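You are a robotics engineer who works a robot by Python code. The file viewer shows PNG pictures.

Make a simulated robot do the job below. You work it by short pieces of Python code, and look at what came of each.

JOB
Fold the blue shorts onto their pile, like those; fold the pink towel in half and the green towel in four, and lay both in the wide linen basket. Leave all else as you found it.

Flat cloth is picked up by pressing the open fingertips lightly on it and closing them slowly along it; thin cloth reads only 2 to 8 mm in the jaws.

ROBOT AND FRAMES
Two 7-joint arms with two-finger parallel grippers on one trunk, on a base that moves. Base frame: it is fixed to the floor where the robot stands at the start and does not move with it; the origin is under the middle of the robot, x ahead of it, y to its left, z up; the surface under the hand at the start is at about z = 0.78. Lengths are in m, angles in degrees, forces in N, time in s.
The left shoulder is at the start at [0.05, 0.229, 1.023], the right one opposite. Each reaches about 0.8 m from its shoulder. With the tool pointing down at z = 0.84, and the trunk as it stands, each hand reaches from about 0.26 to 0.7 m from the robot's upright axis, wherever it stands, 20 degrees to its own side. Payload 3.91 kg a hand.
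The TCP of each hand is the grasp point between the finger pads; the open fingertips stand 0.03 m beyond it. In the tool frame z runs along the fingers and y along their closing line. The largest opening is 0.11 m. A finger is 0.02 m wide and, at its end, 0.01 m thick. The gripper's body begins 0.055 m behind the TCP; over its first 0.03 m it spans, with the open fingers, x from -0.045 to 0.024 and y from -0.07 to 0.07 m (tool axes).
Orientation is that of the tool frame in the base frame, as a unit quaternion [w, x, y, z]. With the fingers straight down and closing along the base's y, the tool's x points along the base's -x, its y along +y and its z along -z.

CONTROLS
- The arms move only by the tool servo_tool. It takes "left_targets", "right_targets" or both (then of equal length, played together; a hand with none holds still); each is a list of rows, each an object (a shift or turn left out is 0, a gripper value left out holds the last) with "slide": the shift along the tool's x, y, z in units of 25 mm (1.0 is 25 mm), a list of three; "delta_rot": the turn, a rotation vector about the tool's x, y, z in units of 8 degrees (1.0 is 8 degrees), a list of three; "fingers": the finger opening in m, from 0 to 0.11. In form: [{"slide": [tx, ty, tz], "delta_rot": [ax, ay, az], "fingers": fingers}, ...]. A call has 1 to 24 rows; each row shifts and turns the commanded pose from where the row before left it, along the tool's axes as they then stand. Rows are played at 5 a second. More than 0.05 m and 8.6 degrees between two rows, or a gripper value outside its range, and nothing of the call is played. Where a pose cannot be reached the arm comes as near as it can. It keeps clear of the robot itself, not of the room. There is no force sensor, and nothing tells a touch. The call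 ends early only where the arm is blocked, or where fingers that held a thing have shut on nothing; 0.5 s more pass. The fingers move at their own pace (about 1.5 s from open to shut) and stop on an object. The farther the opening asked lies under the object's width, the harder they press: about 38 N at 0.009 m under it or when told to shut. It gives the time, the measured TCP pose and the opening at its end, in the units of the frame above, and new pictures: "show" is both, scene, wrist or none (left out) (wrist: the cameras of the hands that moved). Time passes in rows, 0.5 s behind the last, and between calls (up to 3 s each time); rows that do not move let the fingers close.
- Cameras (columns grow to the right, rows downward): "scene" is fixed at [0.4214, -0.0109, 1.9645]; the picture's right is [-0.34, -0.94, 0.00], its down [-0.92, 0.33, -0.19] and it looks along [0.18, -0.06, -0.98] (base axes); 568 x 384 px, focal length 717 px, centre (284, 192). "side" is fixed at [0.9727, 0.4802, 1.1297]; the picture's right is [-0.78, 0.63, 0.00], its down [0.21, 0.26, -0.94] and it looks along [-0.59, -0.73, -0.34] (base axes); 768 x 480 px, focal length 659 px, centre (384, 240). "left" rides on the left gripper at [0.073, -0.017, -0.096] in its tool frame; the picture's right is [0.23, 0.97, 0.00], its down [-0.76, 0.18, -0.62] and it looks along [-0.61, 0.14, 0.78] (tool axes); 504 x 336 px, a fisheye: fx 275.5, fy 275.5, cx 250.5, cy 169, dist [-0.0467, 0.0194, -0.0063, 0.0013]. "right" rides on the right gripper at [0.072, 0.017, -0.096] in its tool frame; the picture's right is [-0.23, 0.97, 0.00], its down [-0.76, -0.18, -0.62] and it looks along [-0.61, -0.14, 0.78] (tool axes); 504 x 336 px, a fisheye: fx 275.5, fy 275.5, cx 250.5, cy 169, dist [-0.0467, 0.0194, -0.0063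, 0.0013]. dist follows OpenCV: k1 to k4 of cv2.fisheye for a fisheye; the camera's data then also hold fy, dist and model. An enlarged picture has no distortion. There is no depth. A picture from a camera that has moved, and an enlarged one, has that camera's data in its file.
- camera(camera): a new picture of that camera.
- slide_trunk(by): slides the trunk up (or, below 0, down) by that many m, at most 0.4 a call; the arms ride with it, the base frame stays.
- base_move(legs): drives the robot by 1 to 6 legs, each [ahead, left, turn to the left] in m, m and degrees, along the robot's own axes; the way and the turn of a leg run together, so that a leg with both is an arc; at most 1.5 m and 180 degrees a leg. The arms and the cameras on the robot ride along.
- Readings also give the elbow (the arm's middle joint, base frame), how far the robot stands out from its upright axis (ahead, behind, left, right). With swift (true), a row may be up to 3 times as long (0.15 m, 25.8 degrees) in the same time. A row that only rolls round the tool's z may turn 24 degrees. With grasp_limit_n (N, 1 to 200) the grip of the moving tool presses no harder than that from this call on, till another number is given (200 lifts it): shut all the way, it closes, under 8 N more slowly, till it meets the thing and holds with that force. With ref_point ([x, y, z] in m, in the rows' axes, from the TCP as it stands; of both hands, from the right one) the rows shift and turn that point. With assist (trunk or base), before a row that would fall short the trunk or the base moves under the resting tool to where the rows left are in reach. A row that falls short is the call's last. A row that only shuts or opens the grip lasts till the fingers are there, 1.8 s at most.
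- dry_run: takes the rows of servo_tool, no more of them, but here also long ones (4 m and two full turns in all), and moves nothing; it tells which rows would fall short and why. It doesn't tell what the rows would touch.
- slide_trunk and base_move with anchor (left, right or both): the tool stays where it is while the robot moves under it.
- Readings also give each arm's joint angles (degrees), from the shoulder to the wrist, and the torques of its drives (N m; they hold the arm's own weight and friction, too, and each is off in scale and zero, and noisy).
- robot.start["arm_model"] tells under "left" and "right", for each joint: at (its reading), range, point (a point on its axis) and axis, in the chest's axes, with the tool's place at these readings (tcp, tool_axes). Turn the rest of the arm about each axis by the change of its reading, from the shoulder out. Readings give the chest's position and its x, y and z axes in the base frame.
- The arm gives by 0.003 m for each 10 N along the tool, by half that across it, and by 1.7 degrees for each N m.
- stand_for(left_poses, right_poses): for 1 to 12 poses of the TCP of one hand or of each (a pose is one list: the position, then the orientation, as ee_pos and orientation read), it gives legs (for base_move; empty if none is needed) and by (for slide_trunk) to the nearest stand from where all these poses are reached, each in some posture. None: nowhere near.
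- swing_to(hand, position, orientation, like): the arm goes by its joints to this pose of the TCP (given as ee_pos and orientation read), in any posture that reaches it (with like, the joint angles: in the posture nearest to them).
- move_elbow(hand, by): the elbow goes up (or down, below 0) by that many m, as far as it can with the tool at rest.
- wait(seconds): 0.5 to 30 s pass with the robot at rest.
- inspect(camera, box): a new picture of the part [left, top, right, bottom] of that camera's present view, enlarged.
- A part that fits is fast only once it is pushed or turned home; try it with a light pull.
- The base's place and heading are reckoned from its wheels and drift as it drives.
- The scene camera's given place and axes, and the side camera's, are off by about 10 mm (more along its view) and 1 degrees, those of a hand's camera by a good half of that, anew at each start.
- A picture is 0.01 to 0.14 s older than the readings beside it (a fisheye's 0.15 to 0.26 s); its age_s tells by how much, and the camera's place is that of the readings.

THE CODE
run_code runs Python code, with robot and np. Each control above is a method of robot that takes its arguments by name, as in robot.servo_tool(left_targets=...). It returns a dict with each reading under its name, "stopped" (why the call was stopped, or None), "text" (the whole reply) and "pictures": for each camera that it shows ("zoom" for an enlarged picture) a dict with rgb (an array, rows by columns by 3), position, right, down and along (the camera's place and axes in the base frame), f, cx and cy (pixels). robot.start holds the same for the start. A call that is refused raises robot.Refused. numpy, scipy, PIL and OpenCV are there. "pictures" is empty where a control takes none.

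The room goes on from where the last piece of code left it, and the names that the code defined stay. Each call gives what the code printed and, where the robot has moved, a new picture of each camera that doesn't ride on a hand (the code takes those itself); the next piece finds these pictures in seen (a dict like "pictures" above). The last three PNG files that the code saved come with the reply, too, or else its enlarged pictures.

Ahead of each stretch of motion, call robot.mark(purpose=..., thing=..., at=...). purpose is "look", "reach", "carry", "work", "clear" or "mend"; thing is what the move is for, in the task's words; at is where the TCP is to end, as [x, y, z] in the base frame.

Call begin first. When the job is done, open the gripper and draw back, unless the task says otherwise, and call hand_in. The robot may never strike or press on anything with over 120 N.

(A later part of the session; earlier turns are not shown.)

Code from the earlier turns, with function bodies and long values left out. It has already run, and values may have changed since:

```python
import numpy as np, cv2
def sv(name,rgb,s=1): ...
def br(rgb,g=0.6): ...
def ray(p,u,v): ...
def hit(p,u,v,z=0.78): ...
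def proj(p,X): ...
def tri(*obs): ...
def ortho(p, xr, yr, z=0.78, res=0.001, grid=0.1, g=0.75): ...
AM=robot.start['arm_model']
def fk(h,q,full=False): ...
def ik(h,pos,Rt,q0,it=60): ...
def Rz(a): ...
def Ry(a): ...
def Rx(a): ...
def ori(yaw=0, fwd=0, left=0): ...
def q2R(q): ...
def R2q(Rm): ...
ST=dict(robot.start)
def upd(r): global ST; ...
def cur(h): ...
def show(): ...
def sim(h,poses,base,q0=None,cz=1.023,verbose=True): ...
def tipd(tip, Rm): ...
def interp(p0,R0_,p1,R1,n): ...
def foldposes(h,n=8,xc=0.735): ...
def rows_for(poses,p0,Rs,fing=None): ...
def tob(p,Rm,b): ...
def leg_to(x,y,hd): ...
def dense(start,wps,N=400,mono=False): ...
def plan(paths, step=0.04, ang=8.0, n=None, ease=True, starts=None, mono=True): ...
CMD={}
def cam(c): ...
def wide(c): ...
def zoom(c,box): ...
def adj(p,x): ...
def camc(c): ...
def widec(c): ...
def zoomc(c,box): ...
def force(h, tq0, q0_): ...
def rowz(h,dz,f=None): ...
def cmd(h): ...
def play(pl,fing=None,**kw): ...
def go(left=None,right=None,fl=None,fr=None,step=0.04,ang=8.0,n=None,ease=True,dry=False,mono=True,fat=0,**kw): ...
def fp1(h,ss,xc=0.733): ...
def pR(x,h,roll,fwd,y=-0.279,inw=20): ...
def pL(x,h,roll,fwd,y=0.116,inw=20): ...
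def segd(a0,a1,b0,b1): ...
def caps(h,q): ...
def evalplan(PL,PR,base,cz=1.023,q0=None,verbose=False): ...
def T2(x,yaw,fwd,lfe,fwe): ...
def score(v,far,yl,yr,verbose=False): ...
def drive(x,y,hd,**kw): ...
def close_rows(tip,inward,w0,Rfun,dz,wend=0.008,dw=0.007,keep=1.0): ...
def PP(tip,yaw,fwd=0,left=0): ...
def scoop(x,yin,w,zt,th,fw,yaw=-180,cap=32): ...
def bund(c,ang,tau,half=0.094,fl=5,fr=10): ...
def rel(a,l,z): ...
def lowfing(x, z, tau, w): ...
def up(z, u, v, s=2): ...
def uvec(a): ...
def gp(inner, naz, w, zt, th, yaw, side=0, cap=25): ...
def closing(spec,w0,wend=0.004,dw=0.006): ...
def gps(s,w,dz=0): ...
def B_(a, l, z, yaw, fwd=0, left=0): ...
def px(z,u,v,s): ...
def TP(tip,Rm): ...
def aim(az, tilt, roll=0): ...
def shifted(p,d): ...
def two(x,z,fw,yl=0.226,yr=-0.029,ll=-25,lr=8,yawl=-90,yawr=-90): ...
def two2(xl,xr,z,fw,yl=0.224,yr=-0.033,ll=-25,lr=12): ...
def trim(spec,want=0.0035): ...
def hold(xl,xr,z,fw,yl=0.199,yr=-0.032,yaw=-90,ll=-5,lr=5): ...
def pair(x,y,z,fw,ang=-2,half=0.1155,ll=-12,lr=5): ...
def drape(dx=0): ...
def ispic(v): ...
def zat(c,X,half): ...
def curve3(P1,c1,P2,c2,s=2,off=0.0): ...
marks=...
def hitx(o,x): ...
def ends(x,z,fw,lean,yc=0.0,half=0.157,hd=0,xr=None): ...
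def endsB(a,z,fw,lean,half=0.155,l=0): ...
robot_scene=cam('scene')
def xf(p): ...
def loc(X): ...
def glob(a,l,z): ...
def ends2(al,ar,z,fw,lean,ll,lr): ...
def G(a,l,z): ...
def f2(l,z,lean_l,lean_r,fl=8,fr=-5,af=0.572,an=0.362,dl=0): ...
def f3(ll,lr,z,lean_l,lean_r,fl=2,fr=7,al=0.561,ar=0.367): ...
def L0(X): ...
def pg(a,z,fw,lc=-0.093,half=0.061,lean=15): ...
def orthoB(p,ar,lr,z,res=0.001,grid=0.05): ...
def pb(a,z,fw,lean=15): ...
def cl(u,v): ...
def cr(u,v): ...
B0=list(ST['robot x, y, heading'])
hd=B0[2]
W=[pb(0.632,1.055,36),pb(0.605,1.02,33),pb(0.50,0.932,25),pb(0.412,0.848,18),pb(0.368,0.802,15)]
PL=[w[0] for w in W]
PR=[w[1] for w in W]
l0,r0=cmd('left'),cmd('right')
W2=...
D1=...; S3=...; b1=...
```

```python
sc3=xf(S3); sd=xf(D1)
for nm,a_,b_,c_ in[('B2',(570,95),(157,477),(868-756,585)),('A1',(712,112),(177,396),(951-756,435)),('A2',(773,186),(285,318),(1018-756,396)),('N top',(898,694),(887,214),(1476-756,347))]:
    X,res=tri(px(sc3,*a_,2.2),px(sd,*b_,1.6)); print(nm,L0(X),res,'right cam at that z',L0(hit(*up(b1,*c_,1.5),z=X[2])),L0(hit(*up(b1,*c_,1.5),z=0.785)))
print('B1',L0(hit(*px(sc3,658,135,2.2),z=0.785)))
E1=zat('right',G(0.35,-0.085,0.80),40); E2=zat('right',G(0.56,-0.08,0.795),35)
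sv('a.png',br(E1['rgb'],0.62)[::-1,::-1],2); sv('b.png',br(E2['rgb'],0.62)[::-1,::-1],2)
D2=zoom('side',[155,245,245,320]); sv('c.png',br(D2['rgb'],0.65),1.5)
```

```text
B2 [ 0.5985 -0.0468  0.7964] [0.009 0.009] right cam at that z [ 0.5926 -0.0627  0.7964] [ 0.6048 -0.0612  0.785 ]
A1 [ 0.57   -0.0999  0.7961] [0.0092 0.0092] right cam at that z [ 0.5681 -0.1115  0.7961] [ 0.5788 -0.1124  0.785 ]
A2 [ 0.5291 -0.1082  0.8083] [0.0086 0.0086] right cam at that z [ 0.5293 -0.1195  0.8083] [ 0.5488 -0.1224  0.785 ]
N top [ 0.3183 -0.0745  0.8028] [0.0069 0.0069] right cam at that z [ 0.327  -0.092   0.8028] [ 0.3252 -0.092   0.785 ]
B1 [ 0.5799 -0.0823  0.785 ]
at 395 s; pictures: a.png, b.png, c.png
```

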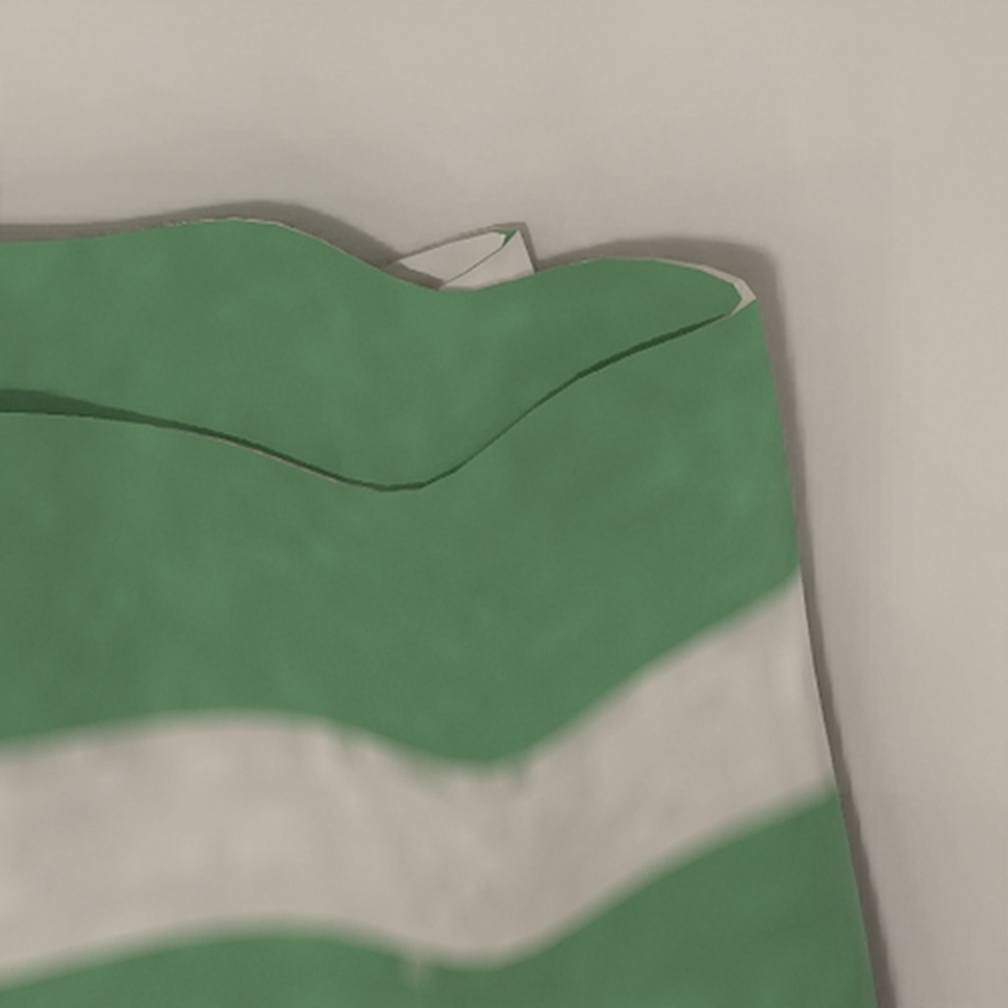

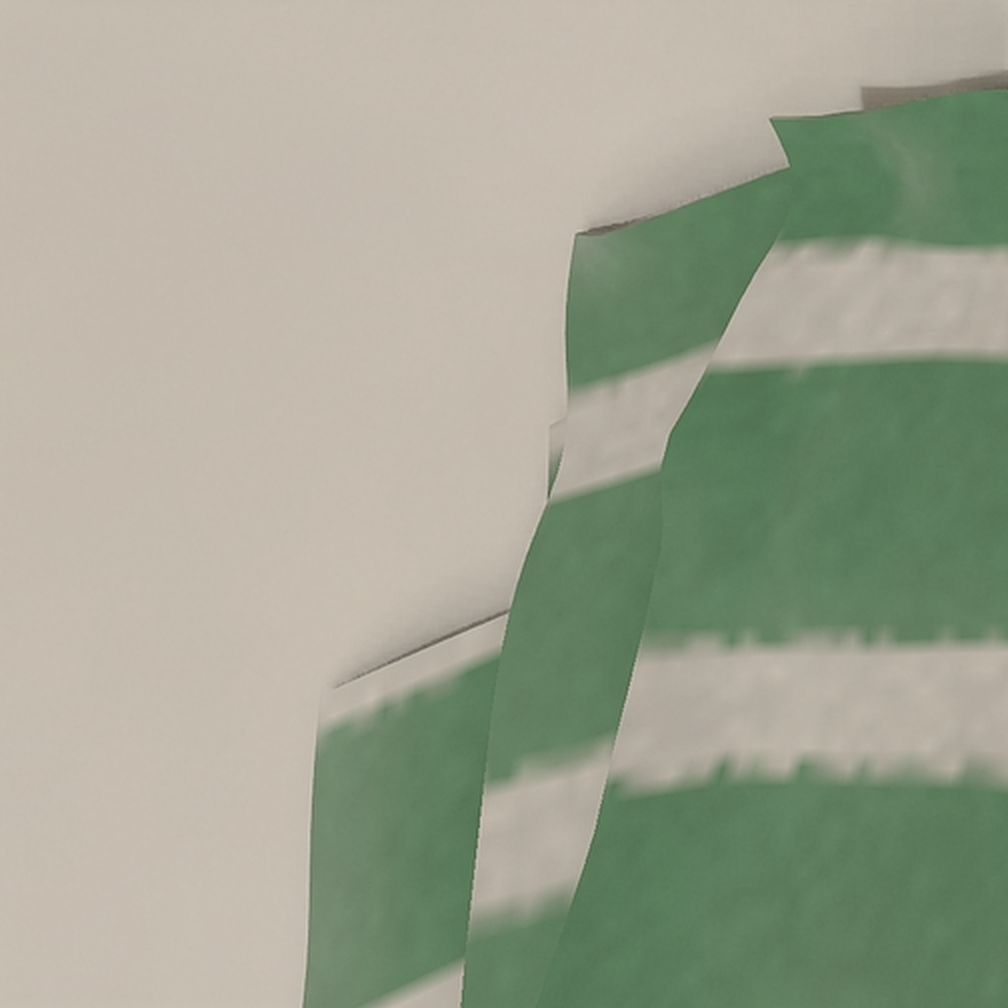

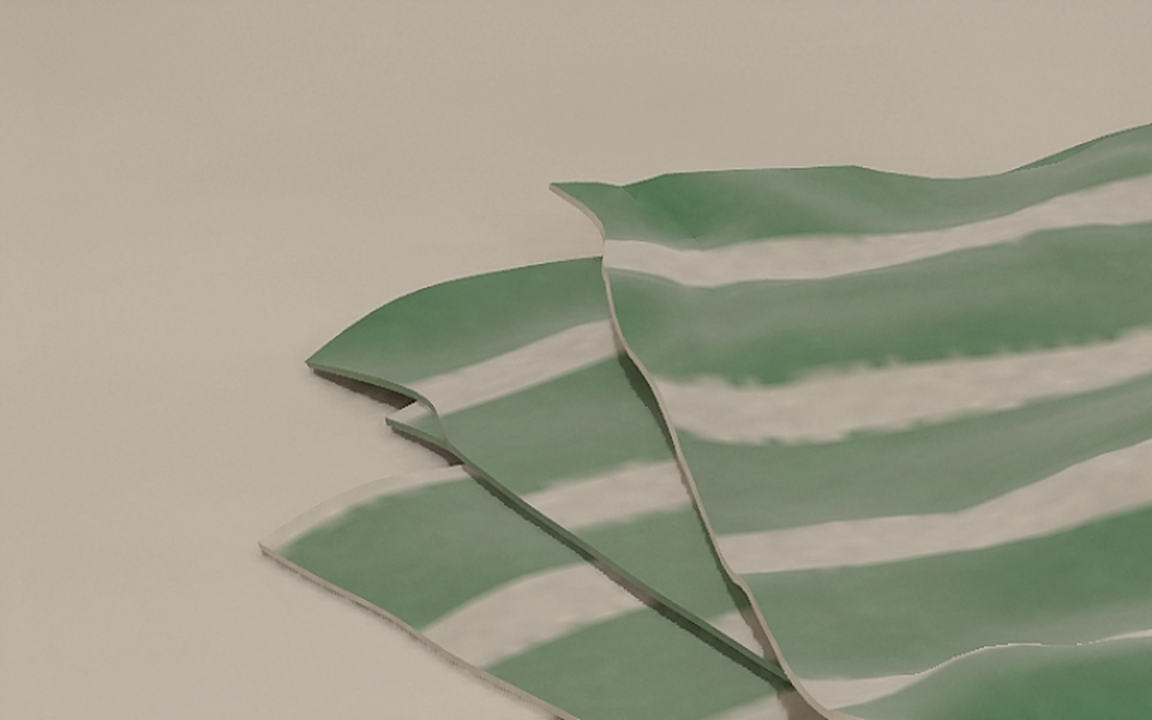

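```python
SR=dict(inner=G(0.511,-0.108,0)[:2],naz=hd,zt=0.785,th=-0.0015,yaw=-90+hd,side=0,cap=10)
Rw=[TP(G(0.46,-0.118,0.875),Rz(hd)@ori(-90,0,6)),gps(SR,0.036,0.04)]
Lw=[TP(G(0.45,0.13,0.89),Rz(hd)@ori(-140,6,-15)),TP(G(0.53,0.12,0.89),Rz(hd)@ori(-180,8,-15))]
pl=plan({'left':Lw,'right':Rw},starts={h:cmd(h) for h in('left','right')},mono=False); print(evalplan(pl['left'],pl['right'],B0,cz=1.10))
robot.mark(purpose='mend',thing='green towel',at=gps(SR,0.036)[0].round(3).tolist())
if go(Lw,Rw,dry=True):
    go(Lw,Rw,fl=0.034,fr=0.036,mono=False); show()
    H2=zoomc('right',[130,20,350,220])
    sv('a.png',marks(H2,[G(a,l,0.787) for a in(0.511,0.547) for l in(-0.098,-0.118)]))
    D2=zoom('side',[140,200,280,330]); sv('b.png',br(D2['rgb'],0.65),1.5)
    print('A2',L0(tri(up(E2,770,118),up(H2,1,1))[0]) if False else '')
```

```text
(np.float64(0.0), np.float64(0.076), np.float64(0.162), 15)
12 rows: every row is in reach
left 12 rows; off [ 0.4  0.7 -0.2] mm 0.3 deg; w 0.0343
right 12 rows; off [ 1.   1.2 -0.1] mm 0.2 deg; w 0.0355
left [ 0.6084 -0.1108  0.9185] z [ 0.12 -0.26 -0.96] x [ 0.99 -0.05  0.14] w 0.0343 q [83.2, 37.8, -80.7, 91.4, 87.4, -78.6, -127.1] tq [12.48, -0.1, 5.35, 0.31, -0.06, 0.4, 0.11]
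right [ 0.5951 -0.3457  0.854 ] z [ 0.04 -0.   -1.  ] x [ 0.07  1.   -0.  ] w 0.0355 q [94.7, 23.3, -107.9, 80.3, -84.7, 73.9, -34.1] tq [16.23, -0.98, 7.37, -1.53, -0.02, -0.12, 0.02]
base [0.0747, -0.203, -3.9] chest [0.0731, -0.204, 1.1016] out [0.61, 0.3, 0.47, 0.4] t 397.8 stopped None
A2
at 398 s; pictures: scene, side, a.png, b.png
```

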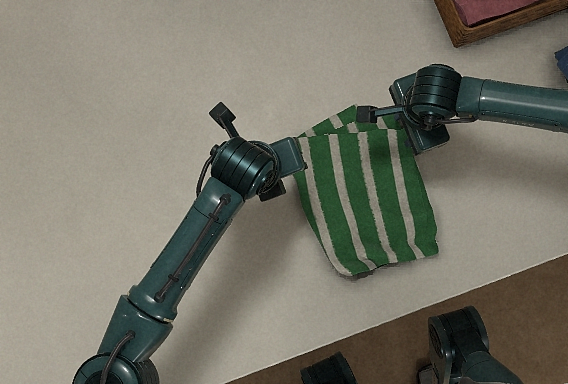

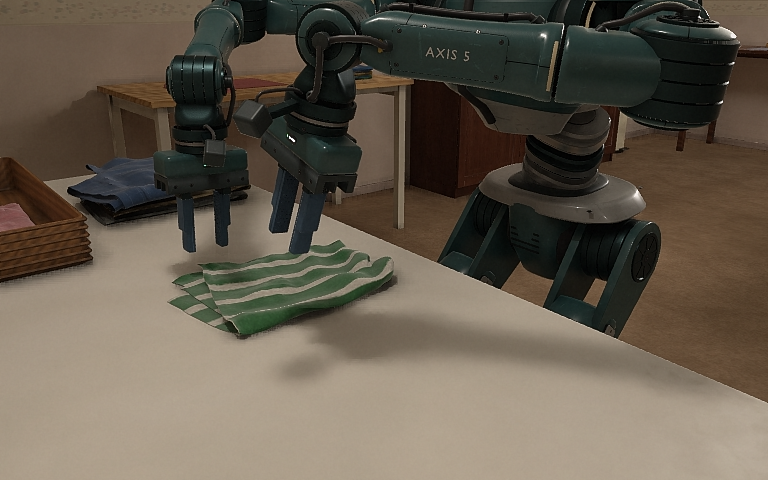

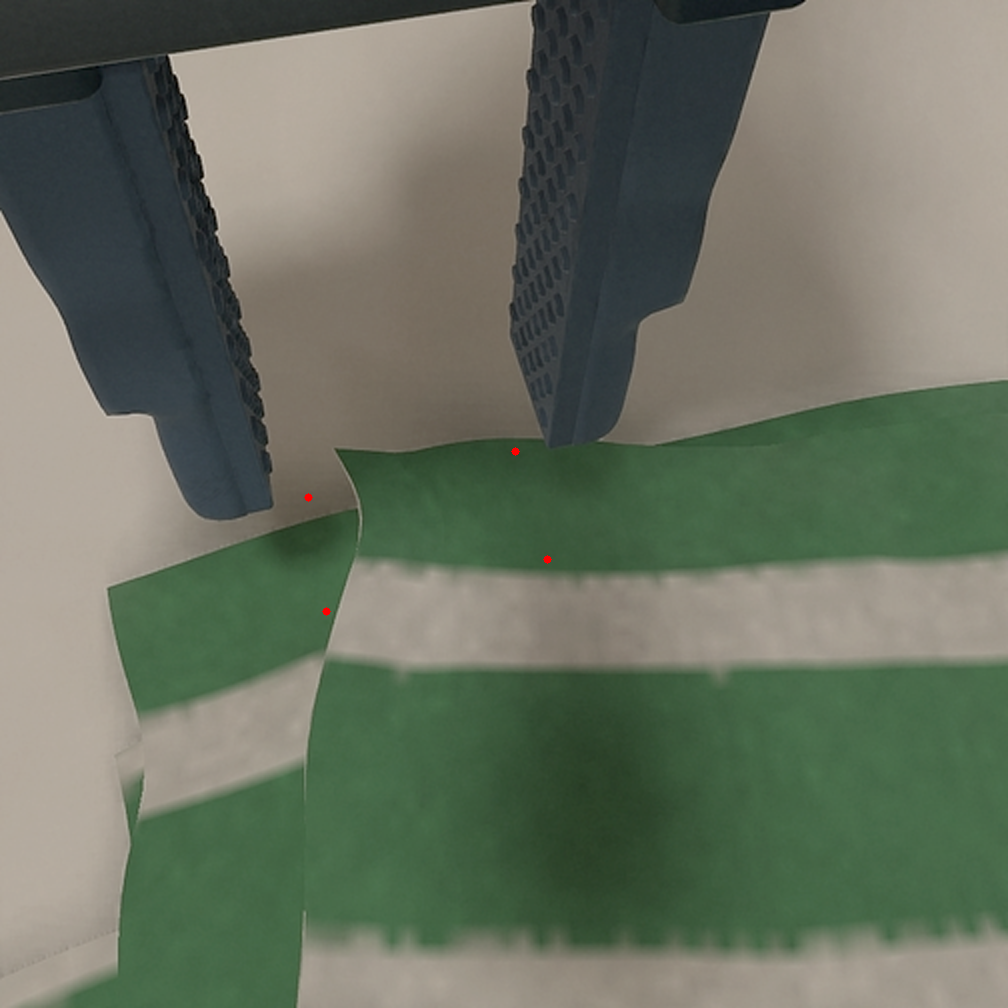

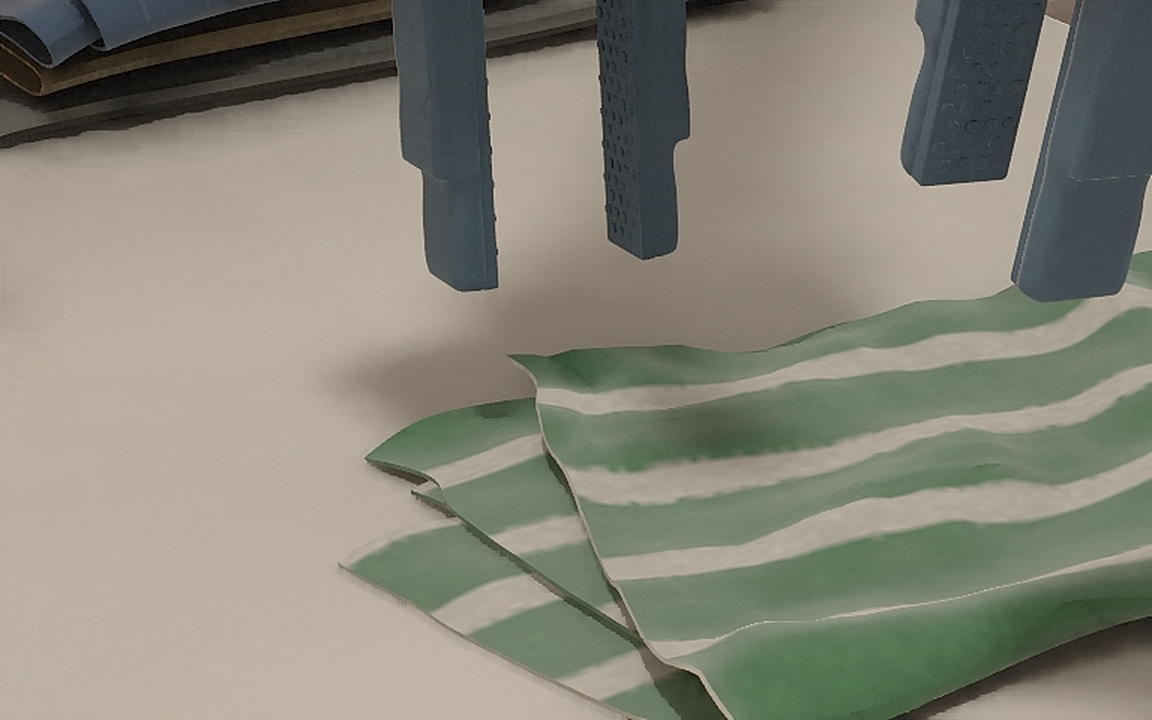

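```python
print('A2',L0(tri(up(E2,770,118),up(H2,335,448))[0]),'A1',L0(tri(up(E2,577,234),up(H2,107,589))[0]),'B1',L0(tri(up(E2,549,427),up(H2,115,757))[0]))
SR['inner']=G(0.517,-0.104,0)[:2]; SR['zt']=0.7865
go(right=[gps(SR,0.036,0.018),gps(SR,0.036)],step=0.014)
H3=zoomc('right',[150,40,330,200]); print('press',(cur('right')[0]-cmd('right')[0])[2])
sv('a.png',br(H3['rgb'],0.65)[::-1,::-1],2)
D2=zoom('side',[140,200,280,330]); sv('b.png',br(D2['rgb'],0.65),1.5)
```

```text
A2 [ 0.5409 -0.1216  0.795 ] A1 [ 0.5827 -0.1131  0.78  ] B1 [ 0.5822 -0.0864  0.7802]
right 5 rows; off [0.6 0.8 2.3] mm 0.1 deg; w 0.0355
press 0.0022903516893597597
at 399 s; pictures: scene, side, a.png, b.png
```

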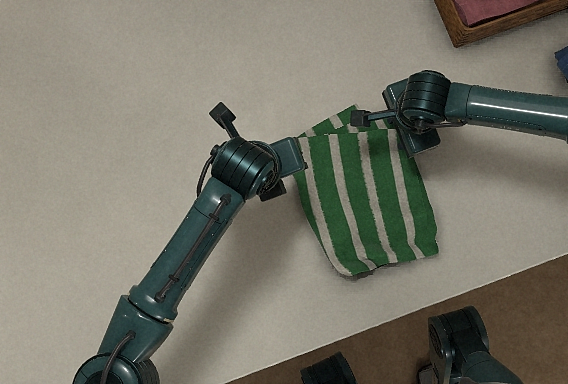

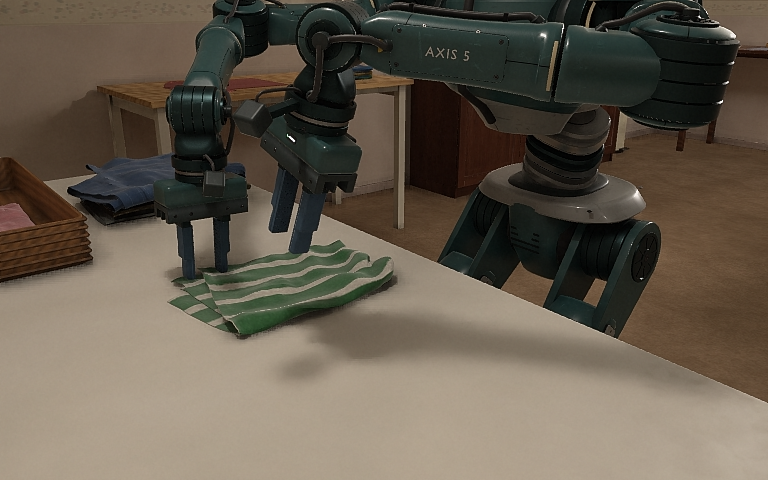

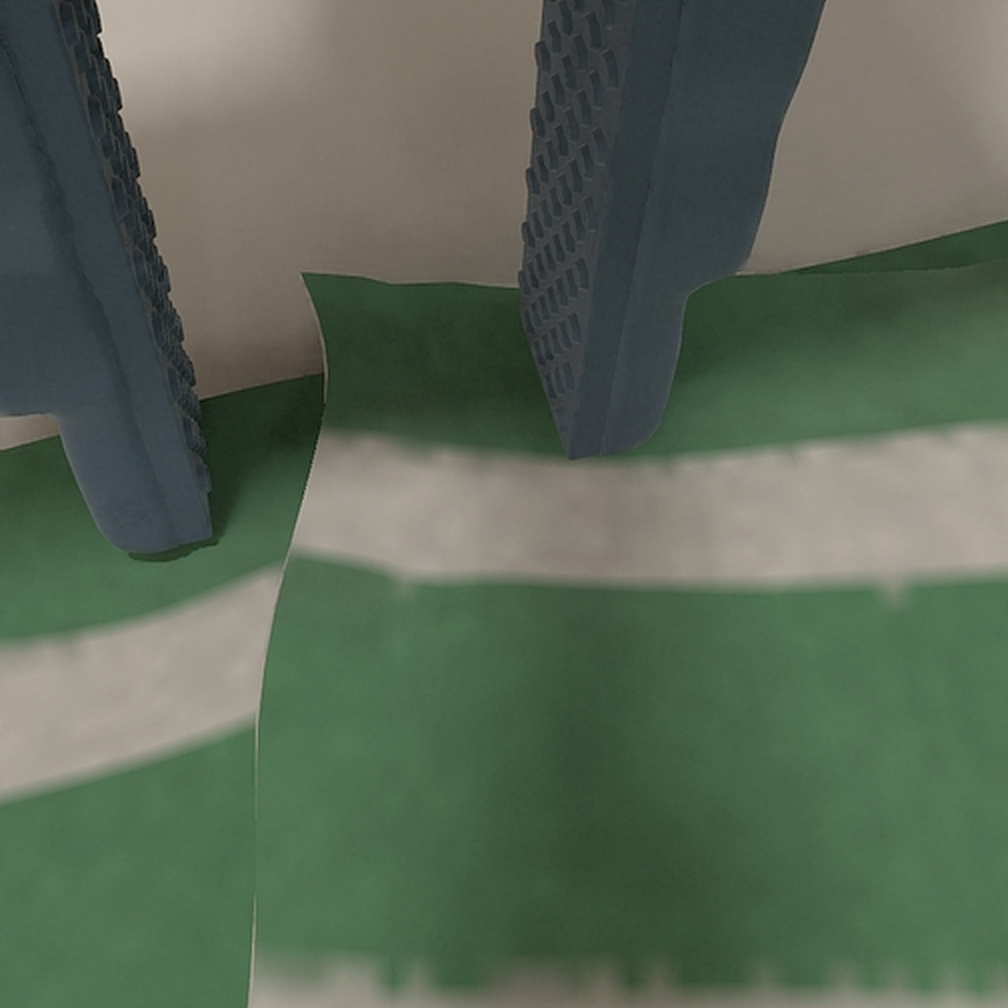

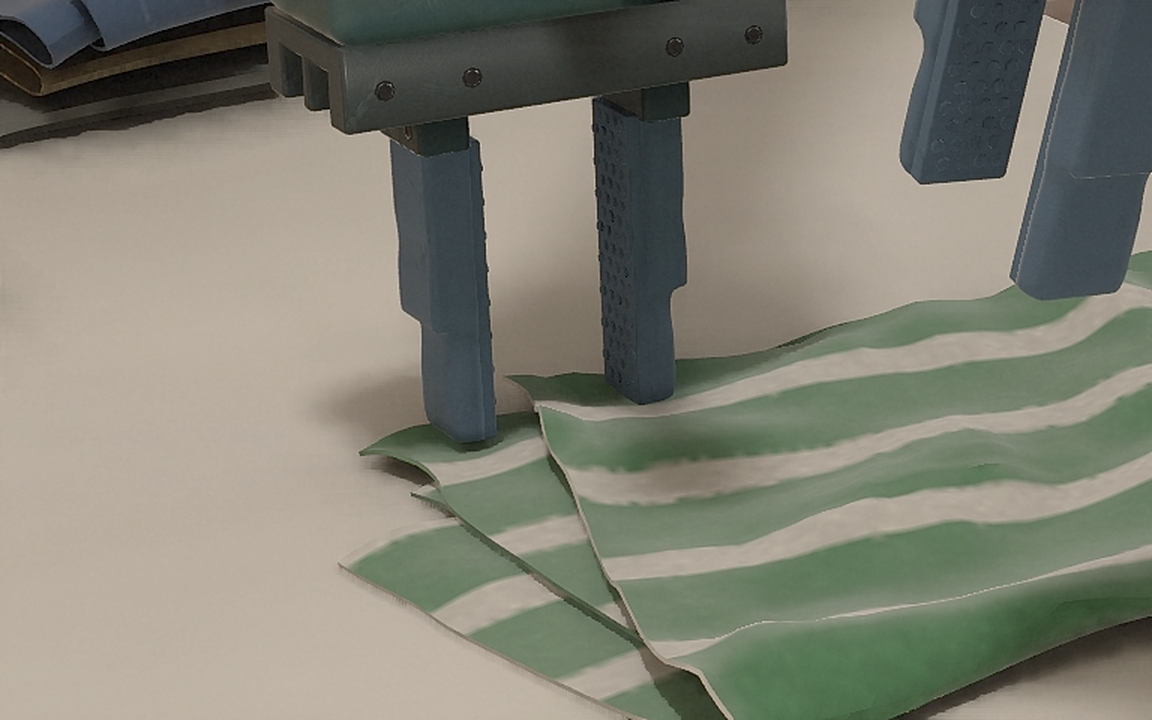

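```python
SR['th']=-0.002; SR['zt']=0.7862
ws=[0.033,0.028,0.023,0.018,0.013,0.009,0,0,0]
def gneg(s,w):
    t=dict(s); t['th']=max(s['th'],-(w+0.007)*np.sin(np.radians(8))); t['zt']=s['zt']+s['th']-t['th']; return gps(t,w)
play({'right':[gneg(SR,max(w,0.002)) for w in ws]},{'right':ws})
H3=zoomc('right',[150,40,330,200]); sv('a.png',br(H3['rgb'],0.65)[::-1,::-1],2)
D2=zoom('side',[140,200,280,330]); sv('b.png',br(D2['rgb'],0.65),1.5)
```

```text
right 9 rows; off [1.8 1.5 3.2] mm 0.6 deg; w 0.0
at 401 s; pictures: scene, side, a.png, b.png
```

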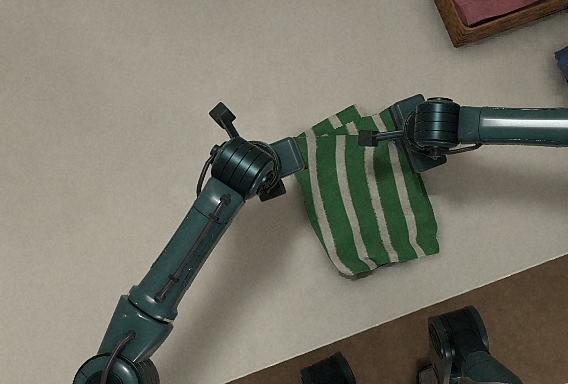

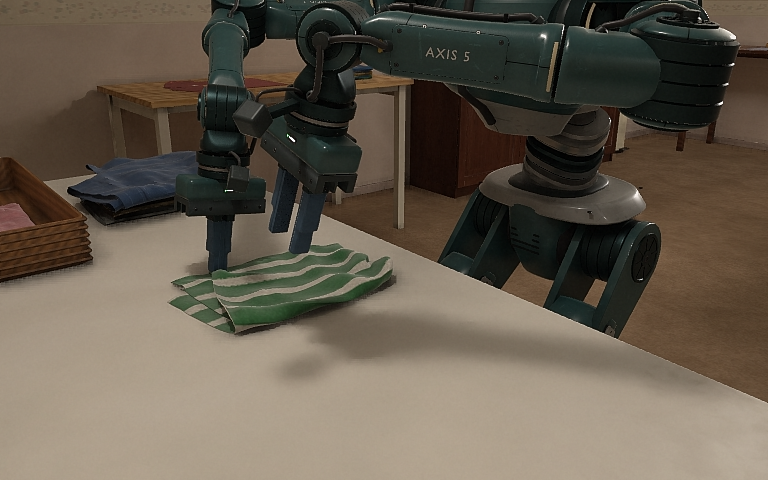

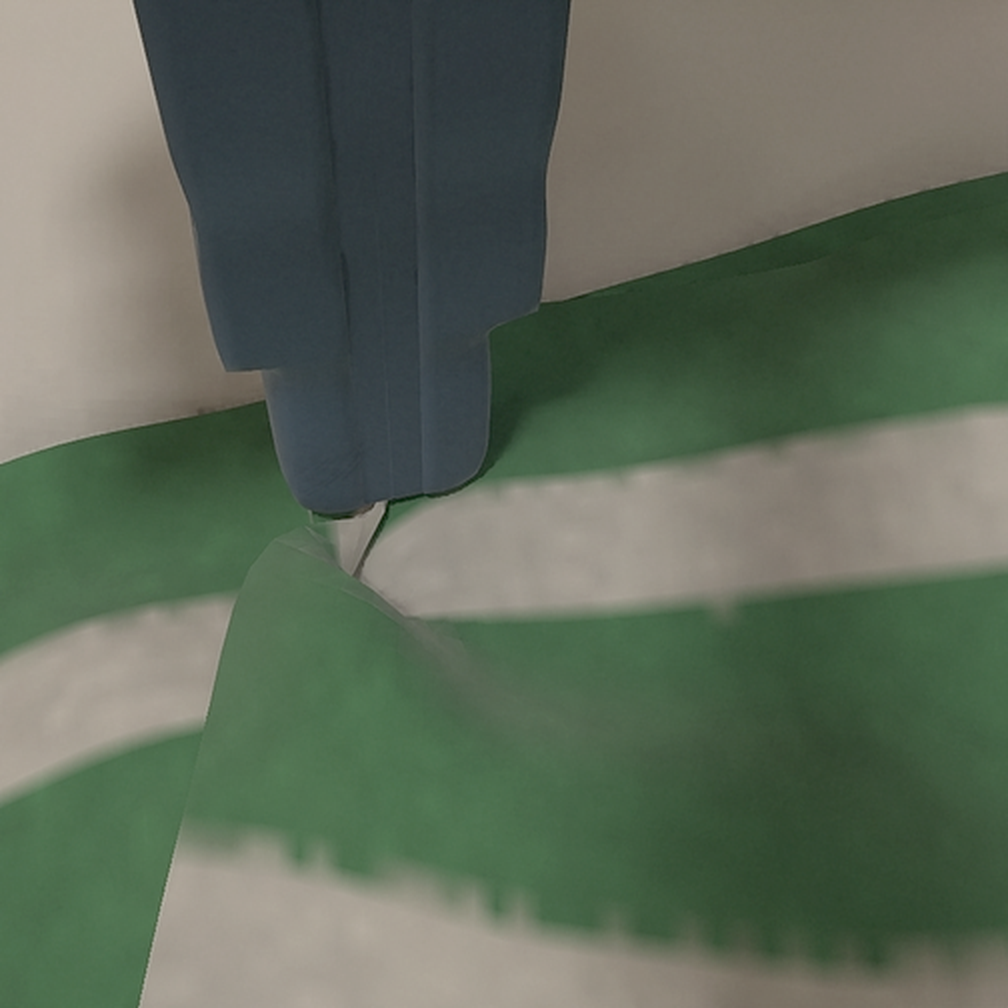

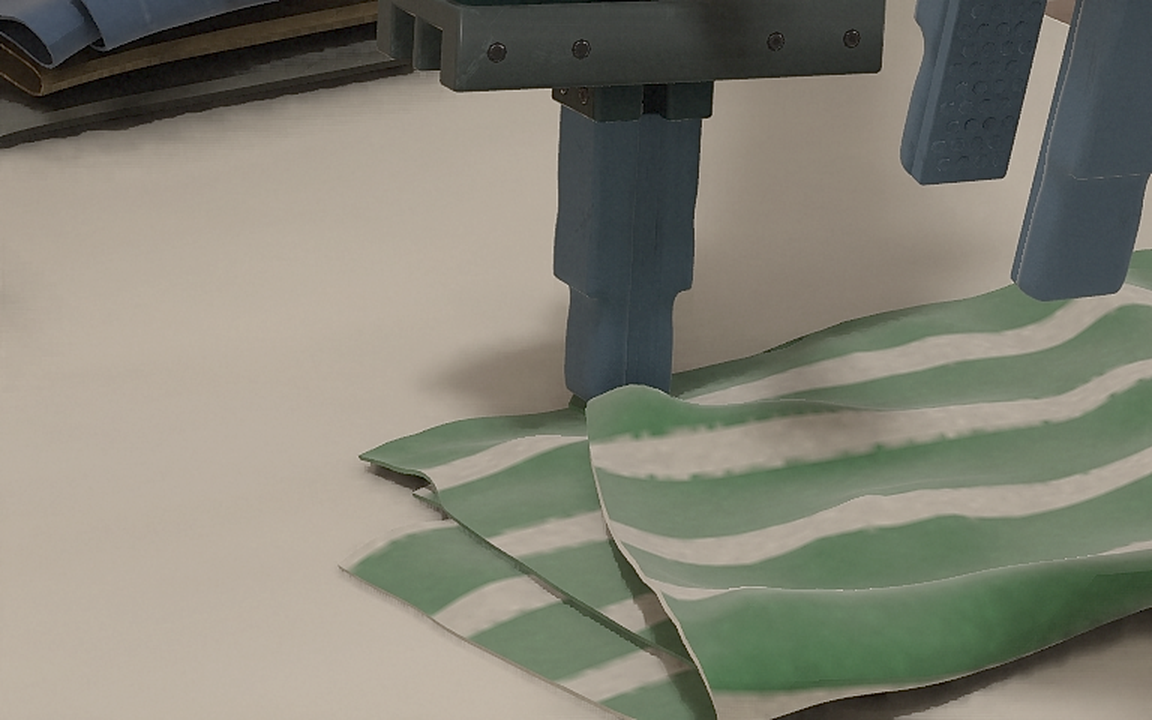

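```python
import inspect as _I
show()
zs=zoom('scene',[260,80,480,290]); zd=zoom('side',[130,200,420,360])
pl_=camc('left'); pr_=camc('right')
sv('a.png',br(zs['rgb'],0.7)); sv('b.png',br(zd['rgb'],0.7))
sv('c.png',np.vstack([br(pl_['rgb'],0.7)[::-1,::-1],br(pr_['rgb'],0.7)[::-1,::-1]]),1.6)
```

```text
left [ 0.6083 -0.111   0.9186] z [ 0.12 -0.26 -0.96] x [ 0.99 -0.04  0.14] w 0.0343 q [83.4, 37.7, -80.7, 91.4, 87.4, -78.7, -127.0] tq [12.16, -0.32, 5.45, 0.23, 0.0, 0.27, 0.05]
right [ 0.5821 -0.3404  0.8172] z [ 0.15 -0.   -0.99] x [0.07 1.   0.01] w 0.0 q [93.6, 24.7, -112.6, 87.9, -93.6, 65.0, -25.1] tq [11.94, -0.45, 4.5, -0.12, 0.2, 0.22, 0.1]
base [0.0747, -0.203, -3.9] chest [0.0726, -0.2039, 1.1001] out [0.61, 0.3, 0.47, 0.41] t 400.9 stopped None
at 401 s; pictures: a.png, b.png, c.png
```

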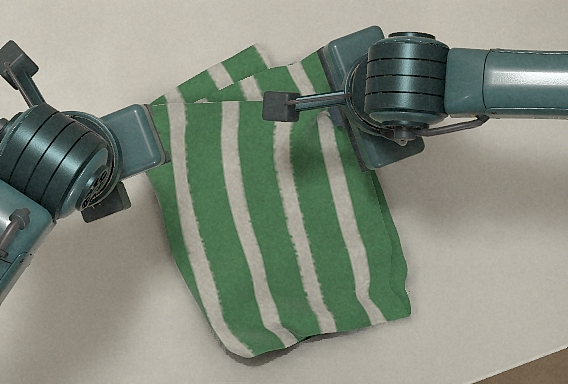

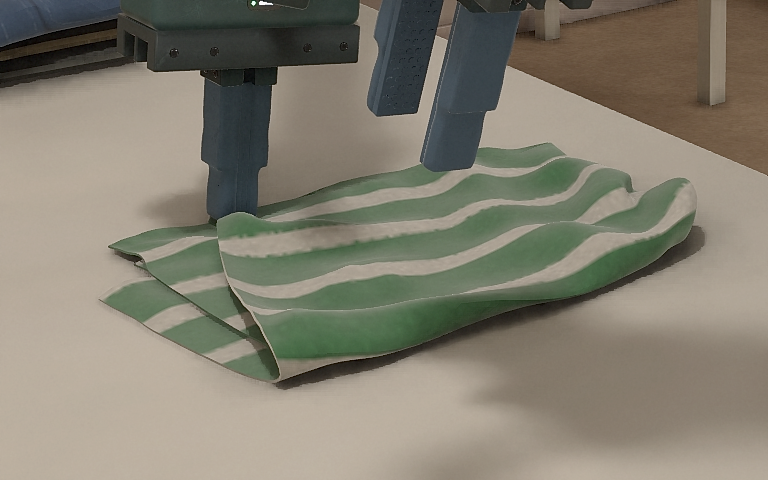

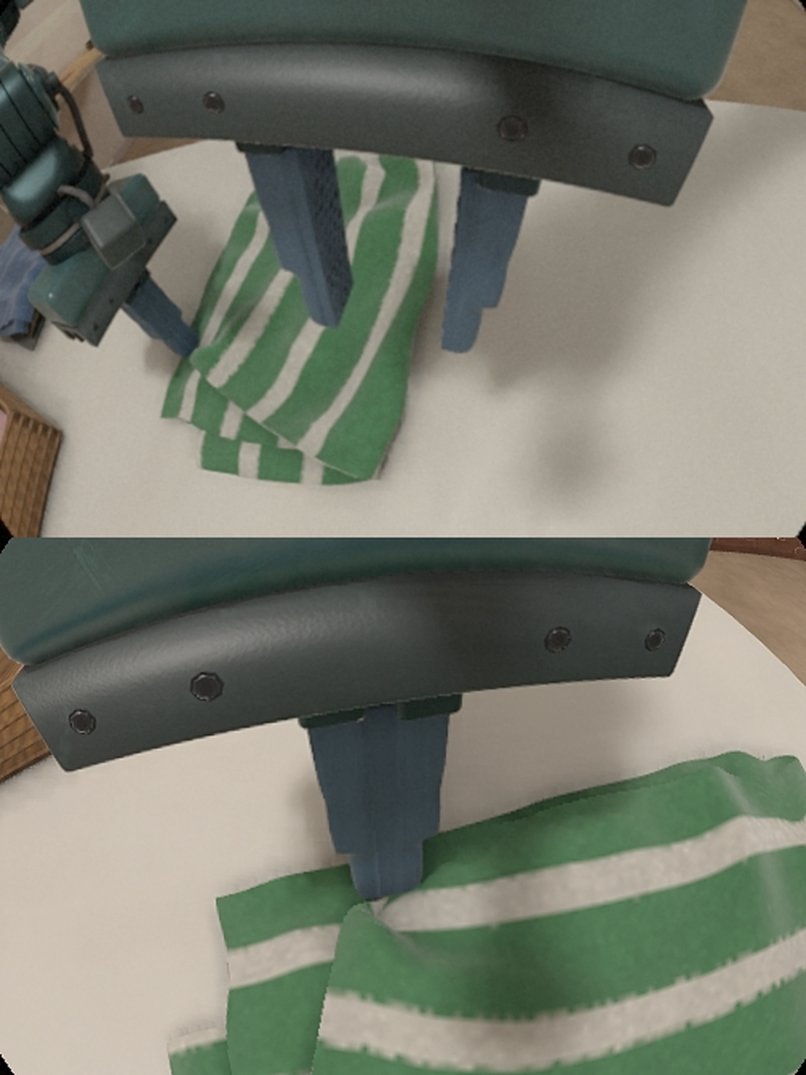

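```python
X=G(0.518,-0.104,0.79)
z1=zat('right',X,45); z2=zat('left',X,35); z3=zoom('side',[165,250,255,320])
sv('a.png',br(z1['rgb'],0.6)[::-1,::-1],1.5); sv('b.png',br(z2['rgb'],0.6)[::-1,::-1],1.5); sv('c.png',br(z3['rgb'],0.6))
```

```text
at 401 s; pictures: a.png, b.png, c.png
```

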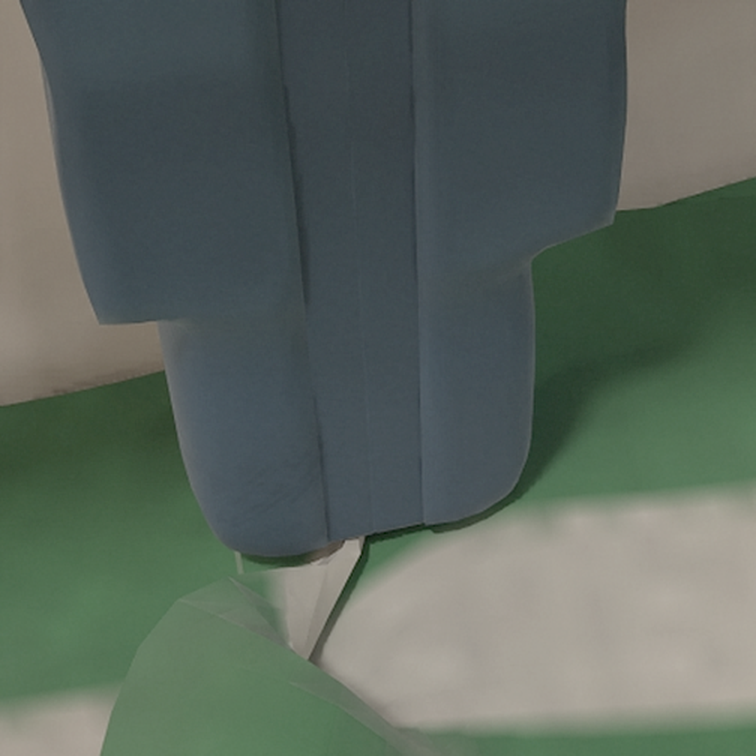

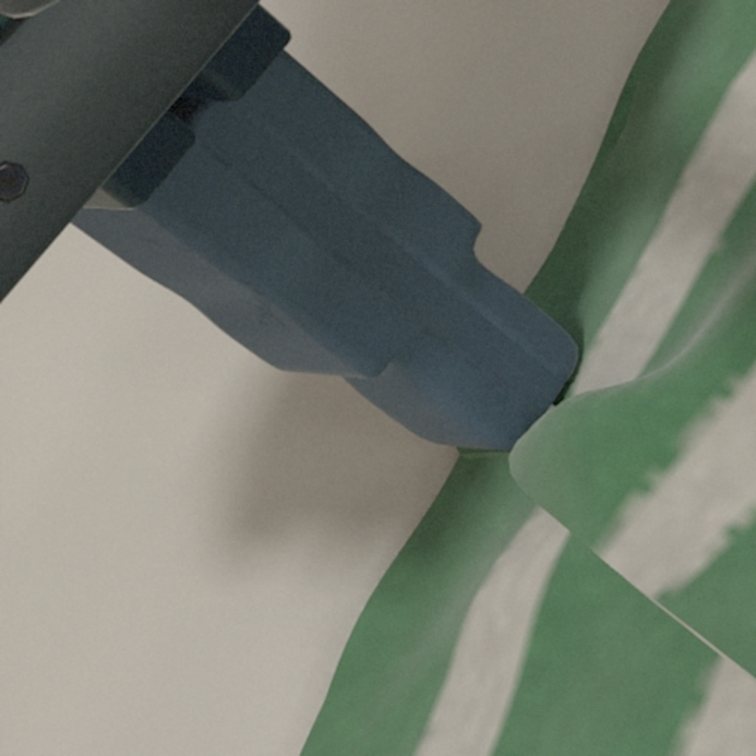

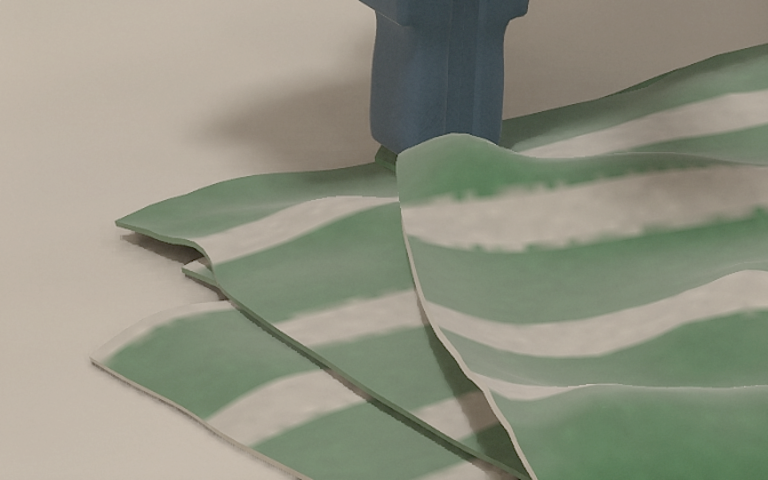

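```python
print(ST['trunk travel left (down, up)'], AM['left']['range'], AM['right']['range'])
for side in (0,10,20):
    for dl in (0,-0.06):
        s=dict(inner=G(0.553,-0.104,0)[:2],naz=hd,zt=0.778,th=0,yaw=-90+hd,side=side,cap=10)
        b=G(0,dl,0); print('side',side,'base shift',dl, gps(s,0.05)[1][:,2].round(2))
        sim('left',[gps(s,0.05,0.05),gps(s,0.05)],[b[0],b[1],hd],cz=1.10)
p=cam('scene'); sv('a.png',br(p['rgb'],0.7),1.8)
```

```text
[-0.32, 0.183] [[-66.0, 170.0], [-23.0, 147.0], [-147.0, 147.0], [2.0, 144.0], [-164.0, 164.0], [-115.0, 115.0], [-172.0, 172.0]] [[-66.0, 170.0], [-23.0, 147.0], [-147.0, 147.0], [2.0, 144.0], [-164.0, 164.0], [-115.0, 115.0], [-172.0, 172.0]]
side 0 base shift 0 [ 0.  0. -1.]
left 0 [ 0.644 -0.346  0.858] [ 83. -21. -83.  15.  79. -86. -50.] err 0.043 3.8 elb [ 0.41 -0.13  1.07]
left 1 [ 0.644 -0.346  0.808] [ 78. -20. -84.  15.  76. -82. -50.] err 0.057 4.8 elb [ 0.41 -0.12  1.04]
side 0 base shift -0.06 [ 0.  0. -1.]
left 0 [ 0.644 -0.346  0.858] [ 83. -11. -85.  33.  81. -87. -46.] err 0.000 0.0 elb [ 0.43 -0.14  1.06]
left 1 [ 0.644 -0.346  0.808] [ 78. -14. -84.  26.  77. -83. -49.] err 0.000 0.0 elb [ 0.42 -0.15  1.04]
side 10 base shift 0 [-0.01 -0.17 -0.98]
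left 0 [ 0.645 -0.341  0.859] [ 82. -19. -80.  21.  84. -81. -51.] err 0.000 0.0 elb [ 0.42 -0.12  1.06]
left 1 [ 0.645 -0.341  0.809] [ 78. -21. -78.   9.  80. -76. -58.] err 0.040 3.4 elb [ 0.41 -0.13  1.04]
side 10 base shift -0.06 [-0.01 -0.17 -0.98]
left 0 [ 0.645 -0.341  0.859] [ 81.  -2. -83.  44.  85. -82. -45.] err 0.000 0.0 elb [ 0.44 -0.09  1.06]
left 1 [ 0.645 -0.341  0.809] [ 76.  -4. -82.  40.  82. -78. -47.] err 0.000 0.0 elb [ 0.43 -0.1   1.03]
side 20 base shift 0 [-0.02 -0.34 -0.94]
left 0 [ 0.645 -0.336  0.86 ] [ 79.  -8. -79.  37.  88. -75. -48.] err 0.000 0.0 elb [ 0.44 -0.06  1.05]
left 1 [ 0.645 -0.336  0.81 ] [ 74. -11. -77.  31.  85. -72. -52.] err 0.000 0.0 elb [ 0.43 -0.07  1.02]
side 20 base shift -0.06 [-0.02 -0.34 -0.94]
left 0 [ 0.645 -0.336  0.86 ] [ 78.   4. -79.  51.  89. -76. -46.] err 0.000 0.0 elb [ 0.44 -0.05  1.04]
left 1 [ 0.645 -0.336  0.81 ] [ 73.   3. -78.  47.  85. -73. -49.] err 0.000 0.0 elb [ 0.43 -0.06  1.01]
at 401 s; pictures: a.png
```

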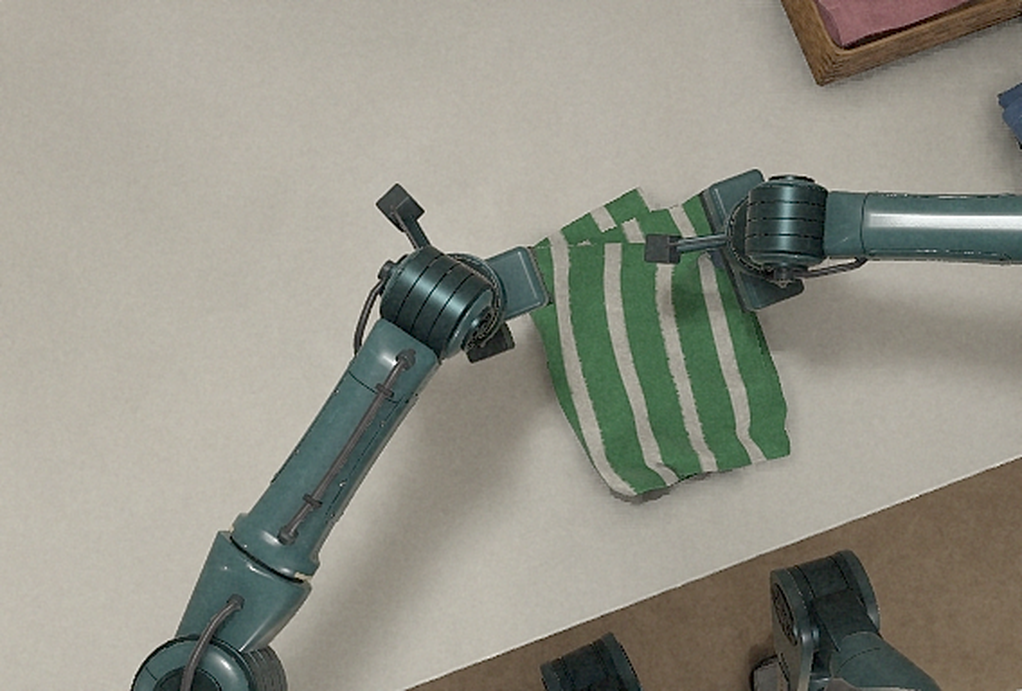

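```python
robot.mark(purpose='mend',thing='green towel',at=list(map(float,G(0.555,-0.255,0.92))))
p0,R0_=cmd('right')
go(right=[(p0+[0,0,0.03],R0_),TP(G(0.555,-0.155,0.89),Rz(hd)@ori(-90,5,12))],fr=lambda t:0.0 if t<0.25 else 0.05,step=0.035)
b=G(0,-0.10,0); drive(b[0],b[1],hd)
B_old=list(B0); B0=list(ST['robot x, y, heading']); hd=B0[2]; show()
pr_=camc('right'); pl_=camc('left'); zs=xf(zoom('scene',[260,80,480,290])); zd=zoom('side',[130,200,420,360])
sv('a.png',br(zd['rgb'],0.7))
sv('c.png',np.vstack([br(pl_['rgb'],0.7)[::-1,::-1],br(pr_['rgb'],0.7)[::-1,::-1]]),1.6)
sv('b.png',br(zs['rgb'],0.7),1.5)
```

```text
right 6 rows; off [0.  0.4 0.1] mm 0.2 deg; w 0.0503
left [ 0.6017 -0.2116  0.9183] z [ 0.12 -0.26 -0.96] x [ 0.99 -0.04  0.14] w 0.0343 q [83.4, 37.7, -80.7, 91.4, 87.4, -78.8, -126.9] tq [12.27, 0.33, 5.57, 0.26, 0.06, 0.37, 0.03]
right [ 0.6089 -0.5011  0.9191] z [ 0.1   0.2  -0.97] x [0.06 0.98 0.21] w 0.0503 q [98.2, 35.9, -102.0, 81.5, -77.0, 72.0, -46.4] tq [16.27, -1.56, 7.77, -1.22, 0.01, -0.16, 0.09]
base [0.0645, -0.3025, -4.0] chest [0.0667, -0.3053, 1.1] out [0.61, 0.3, 0.47, 0.46] t 404.2 stopped None
at 404 s; pictures: scene, side, a.png, c.png, b.png
```

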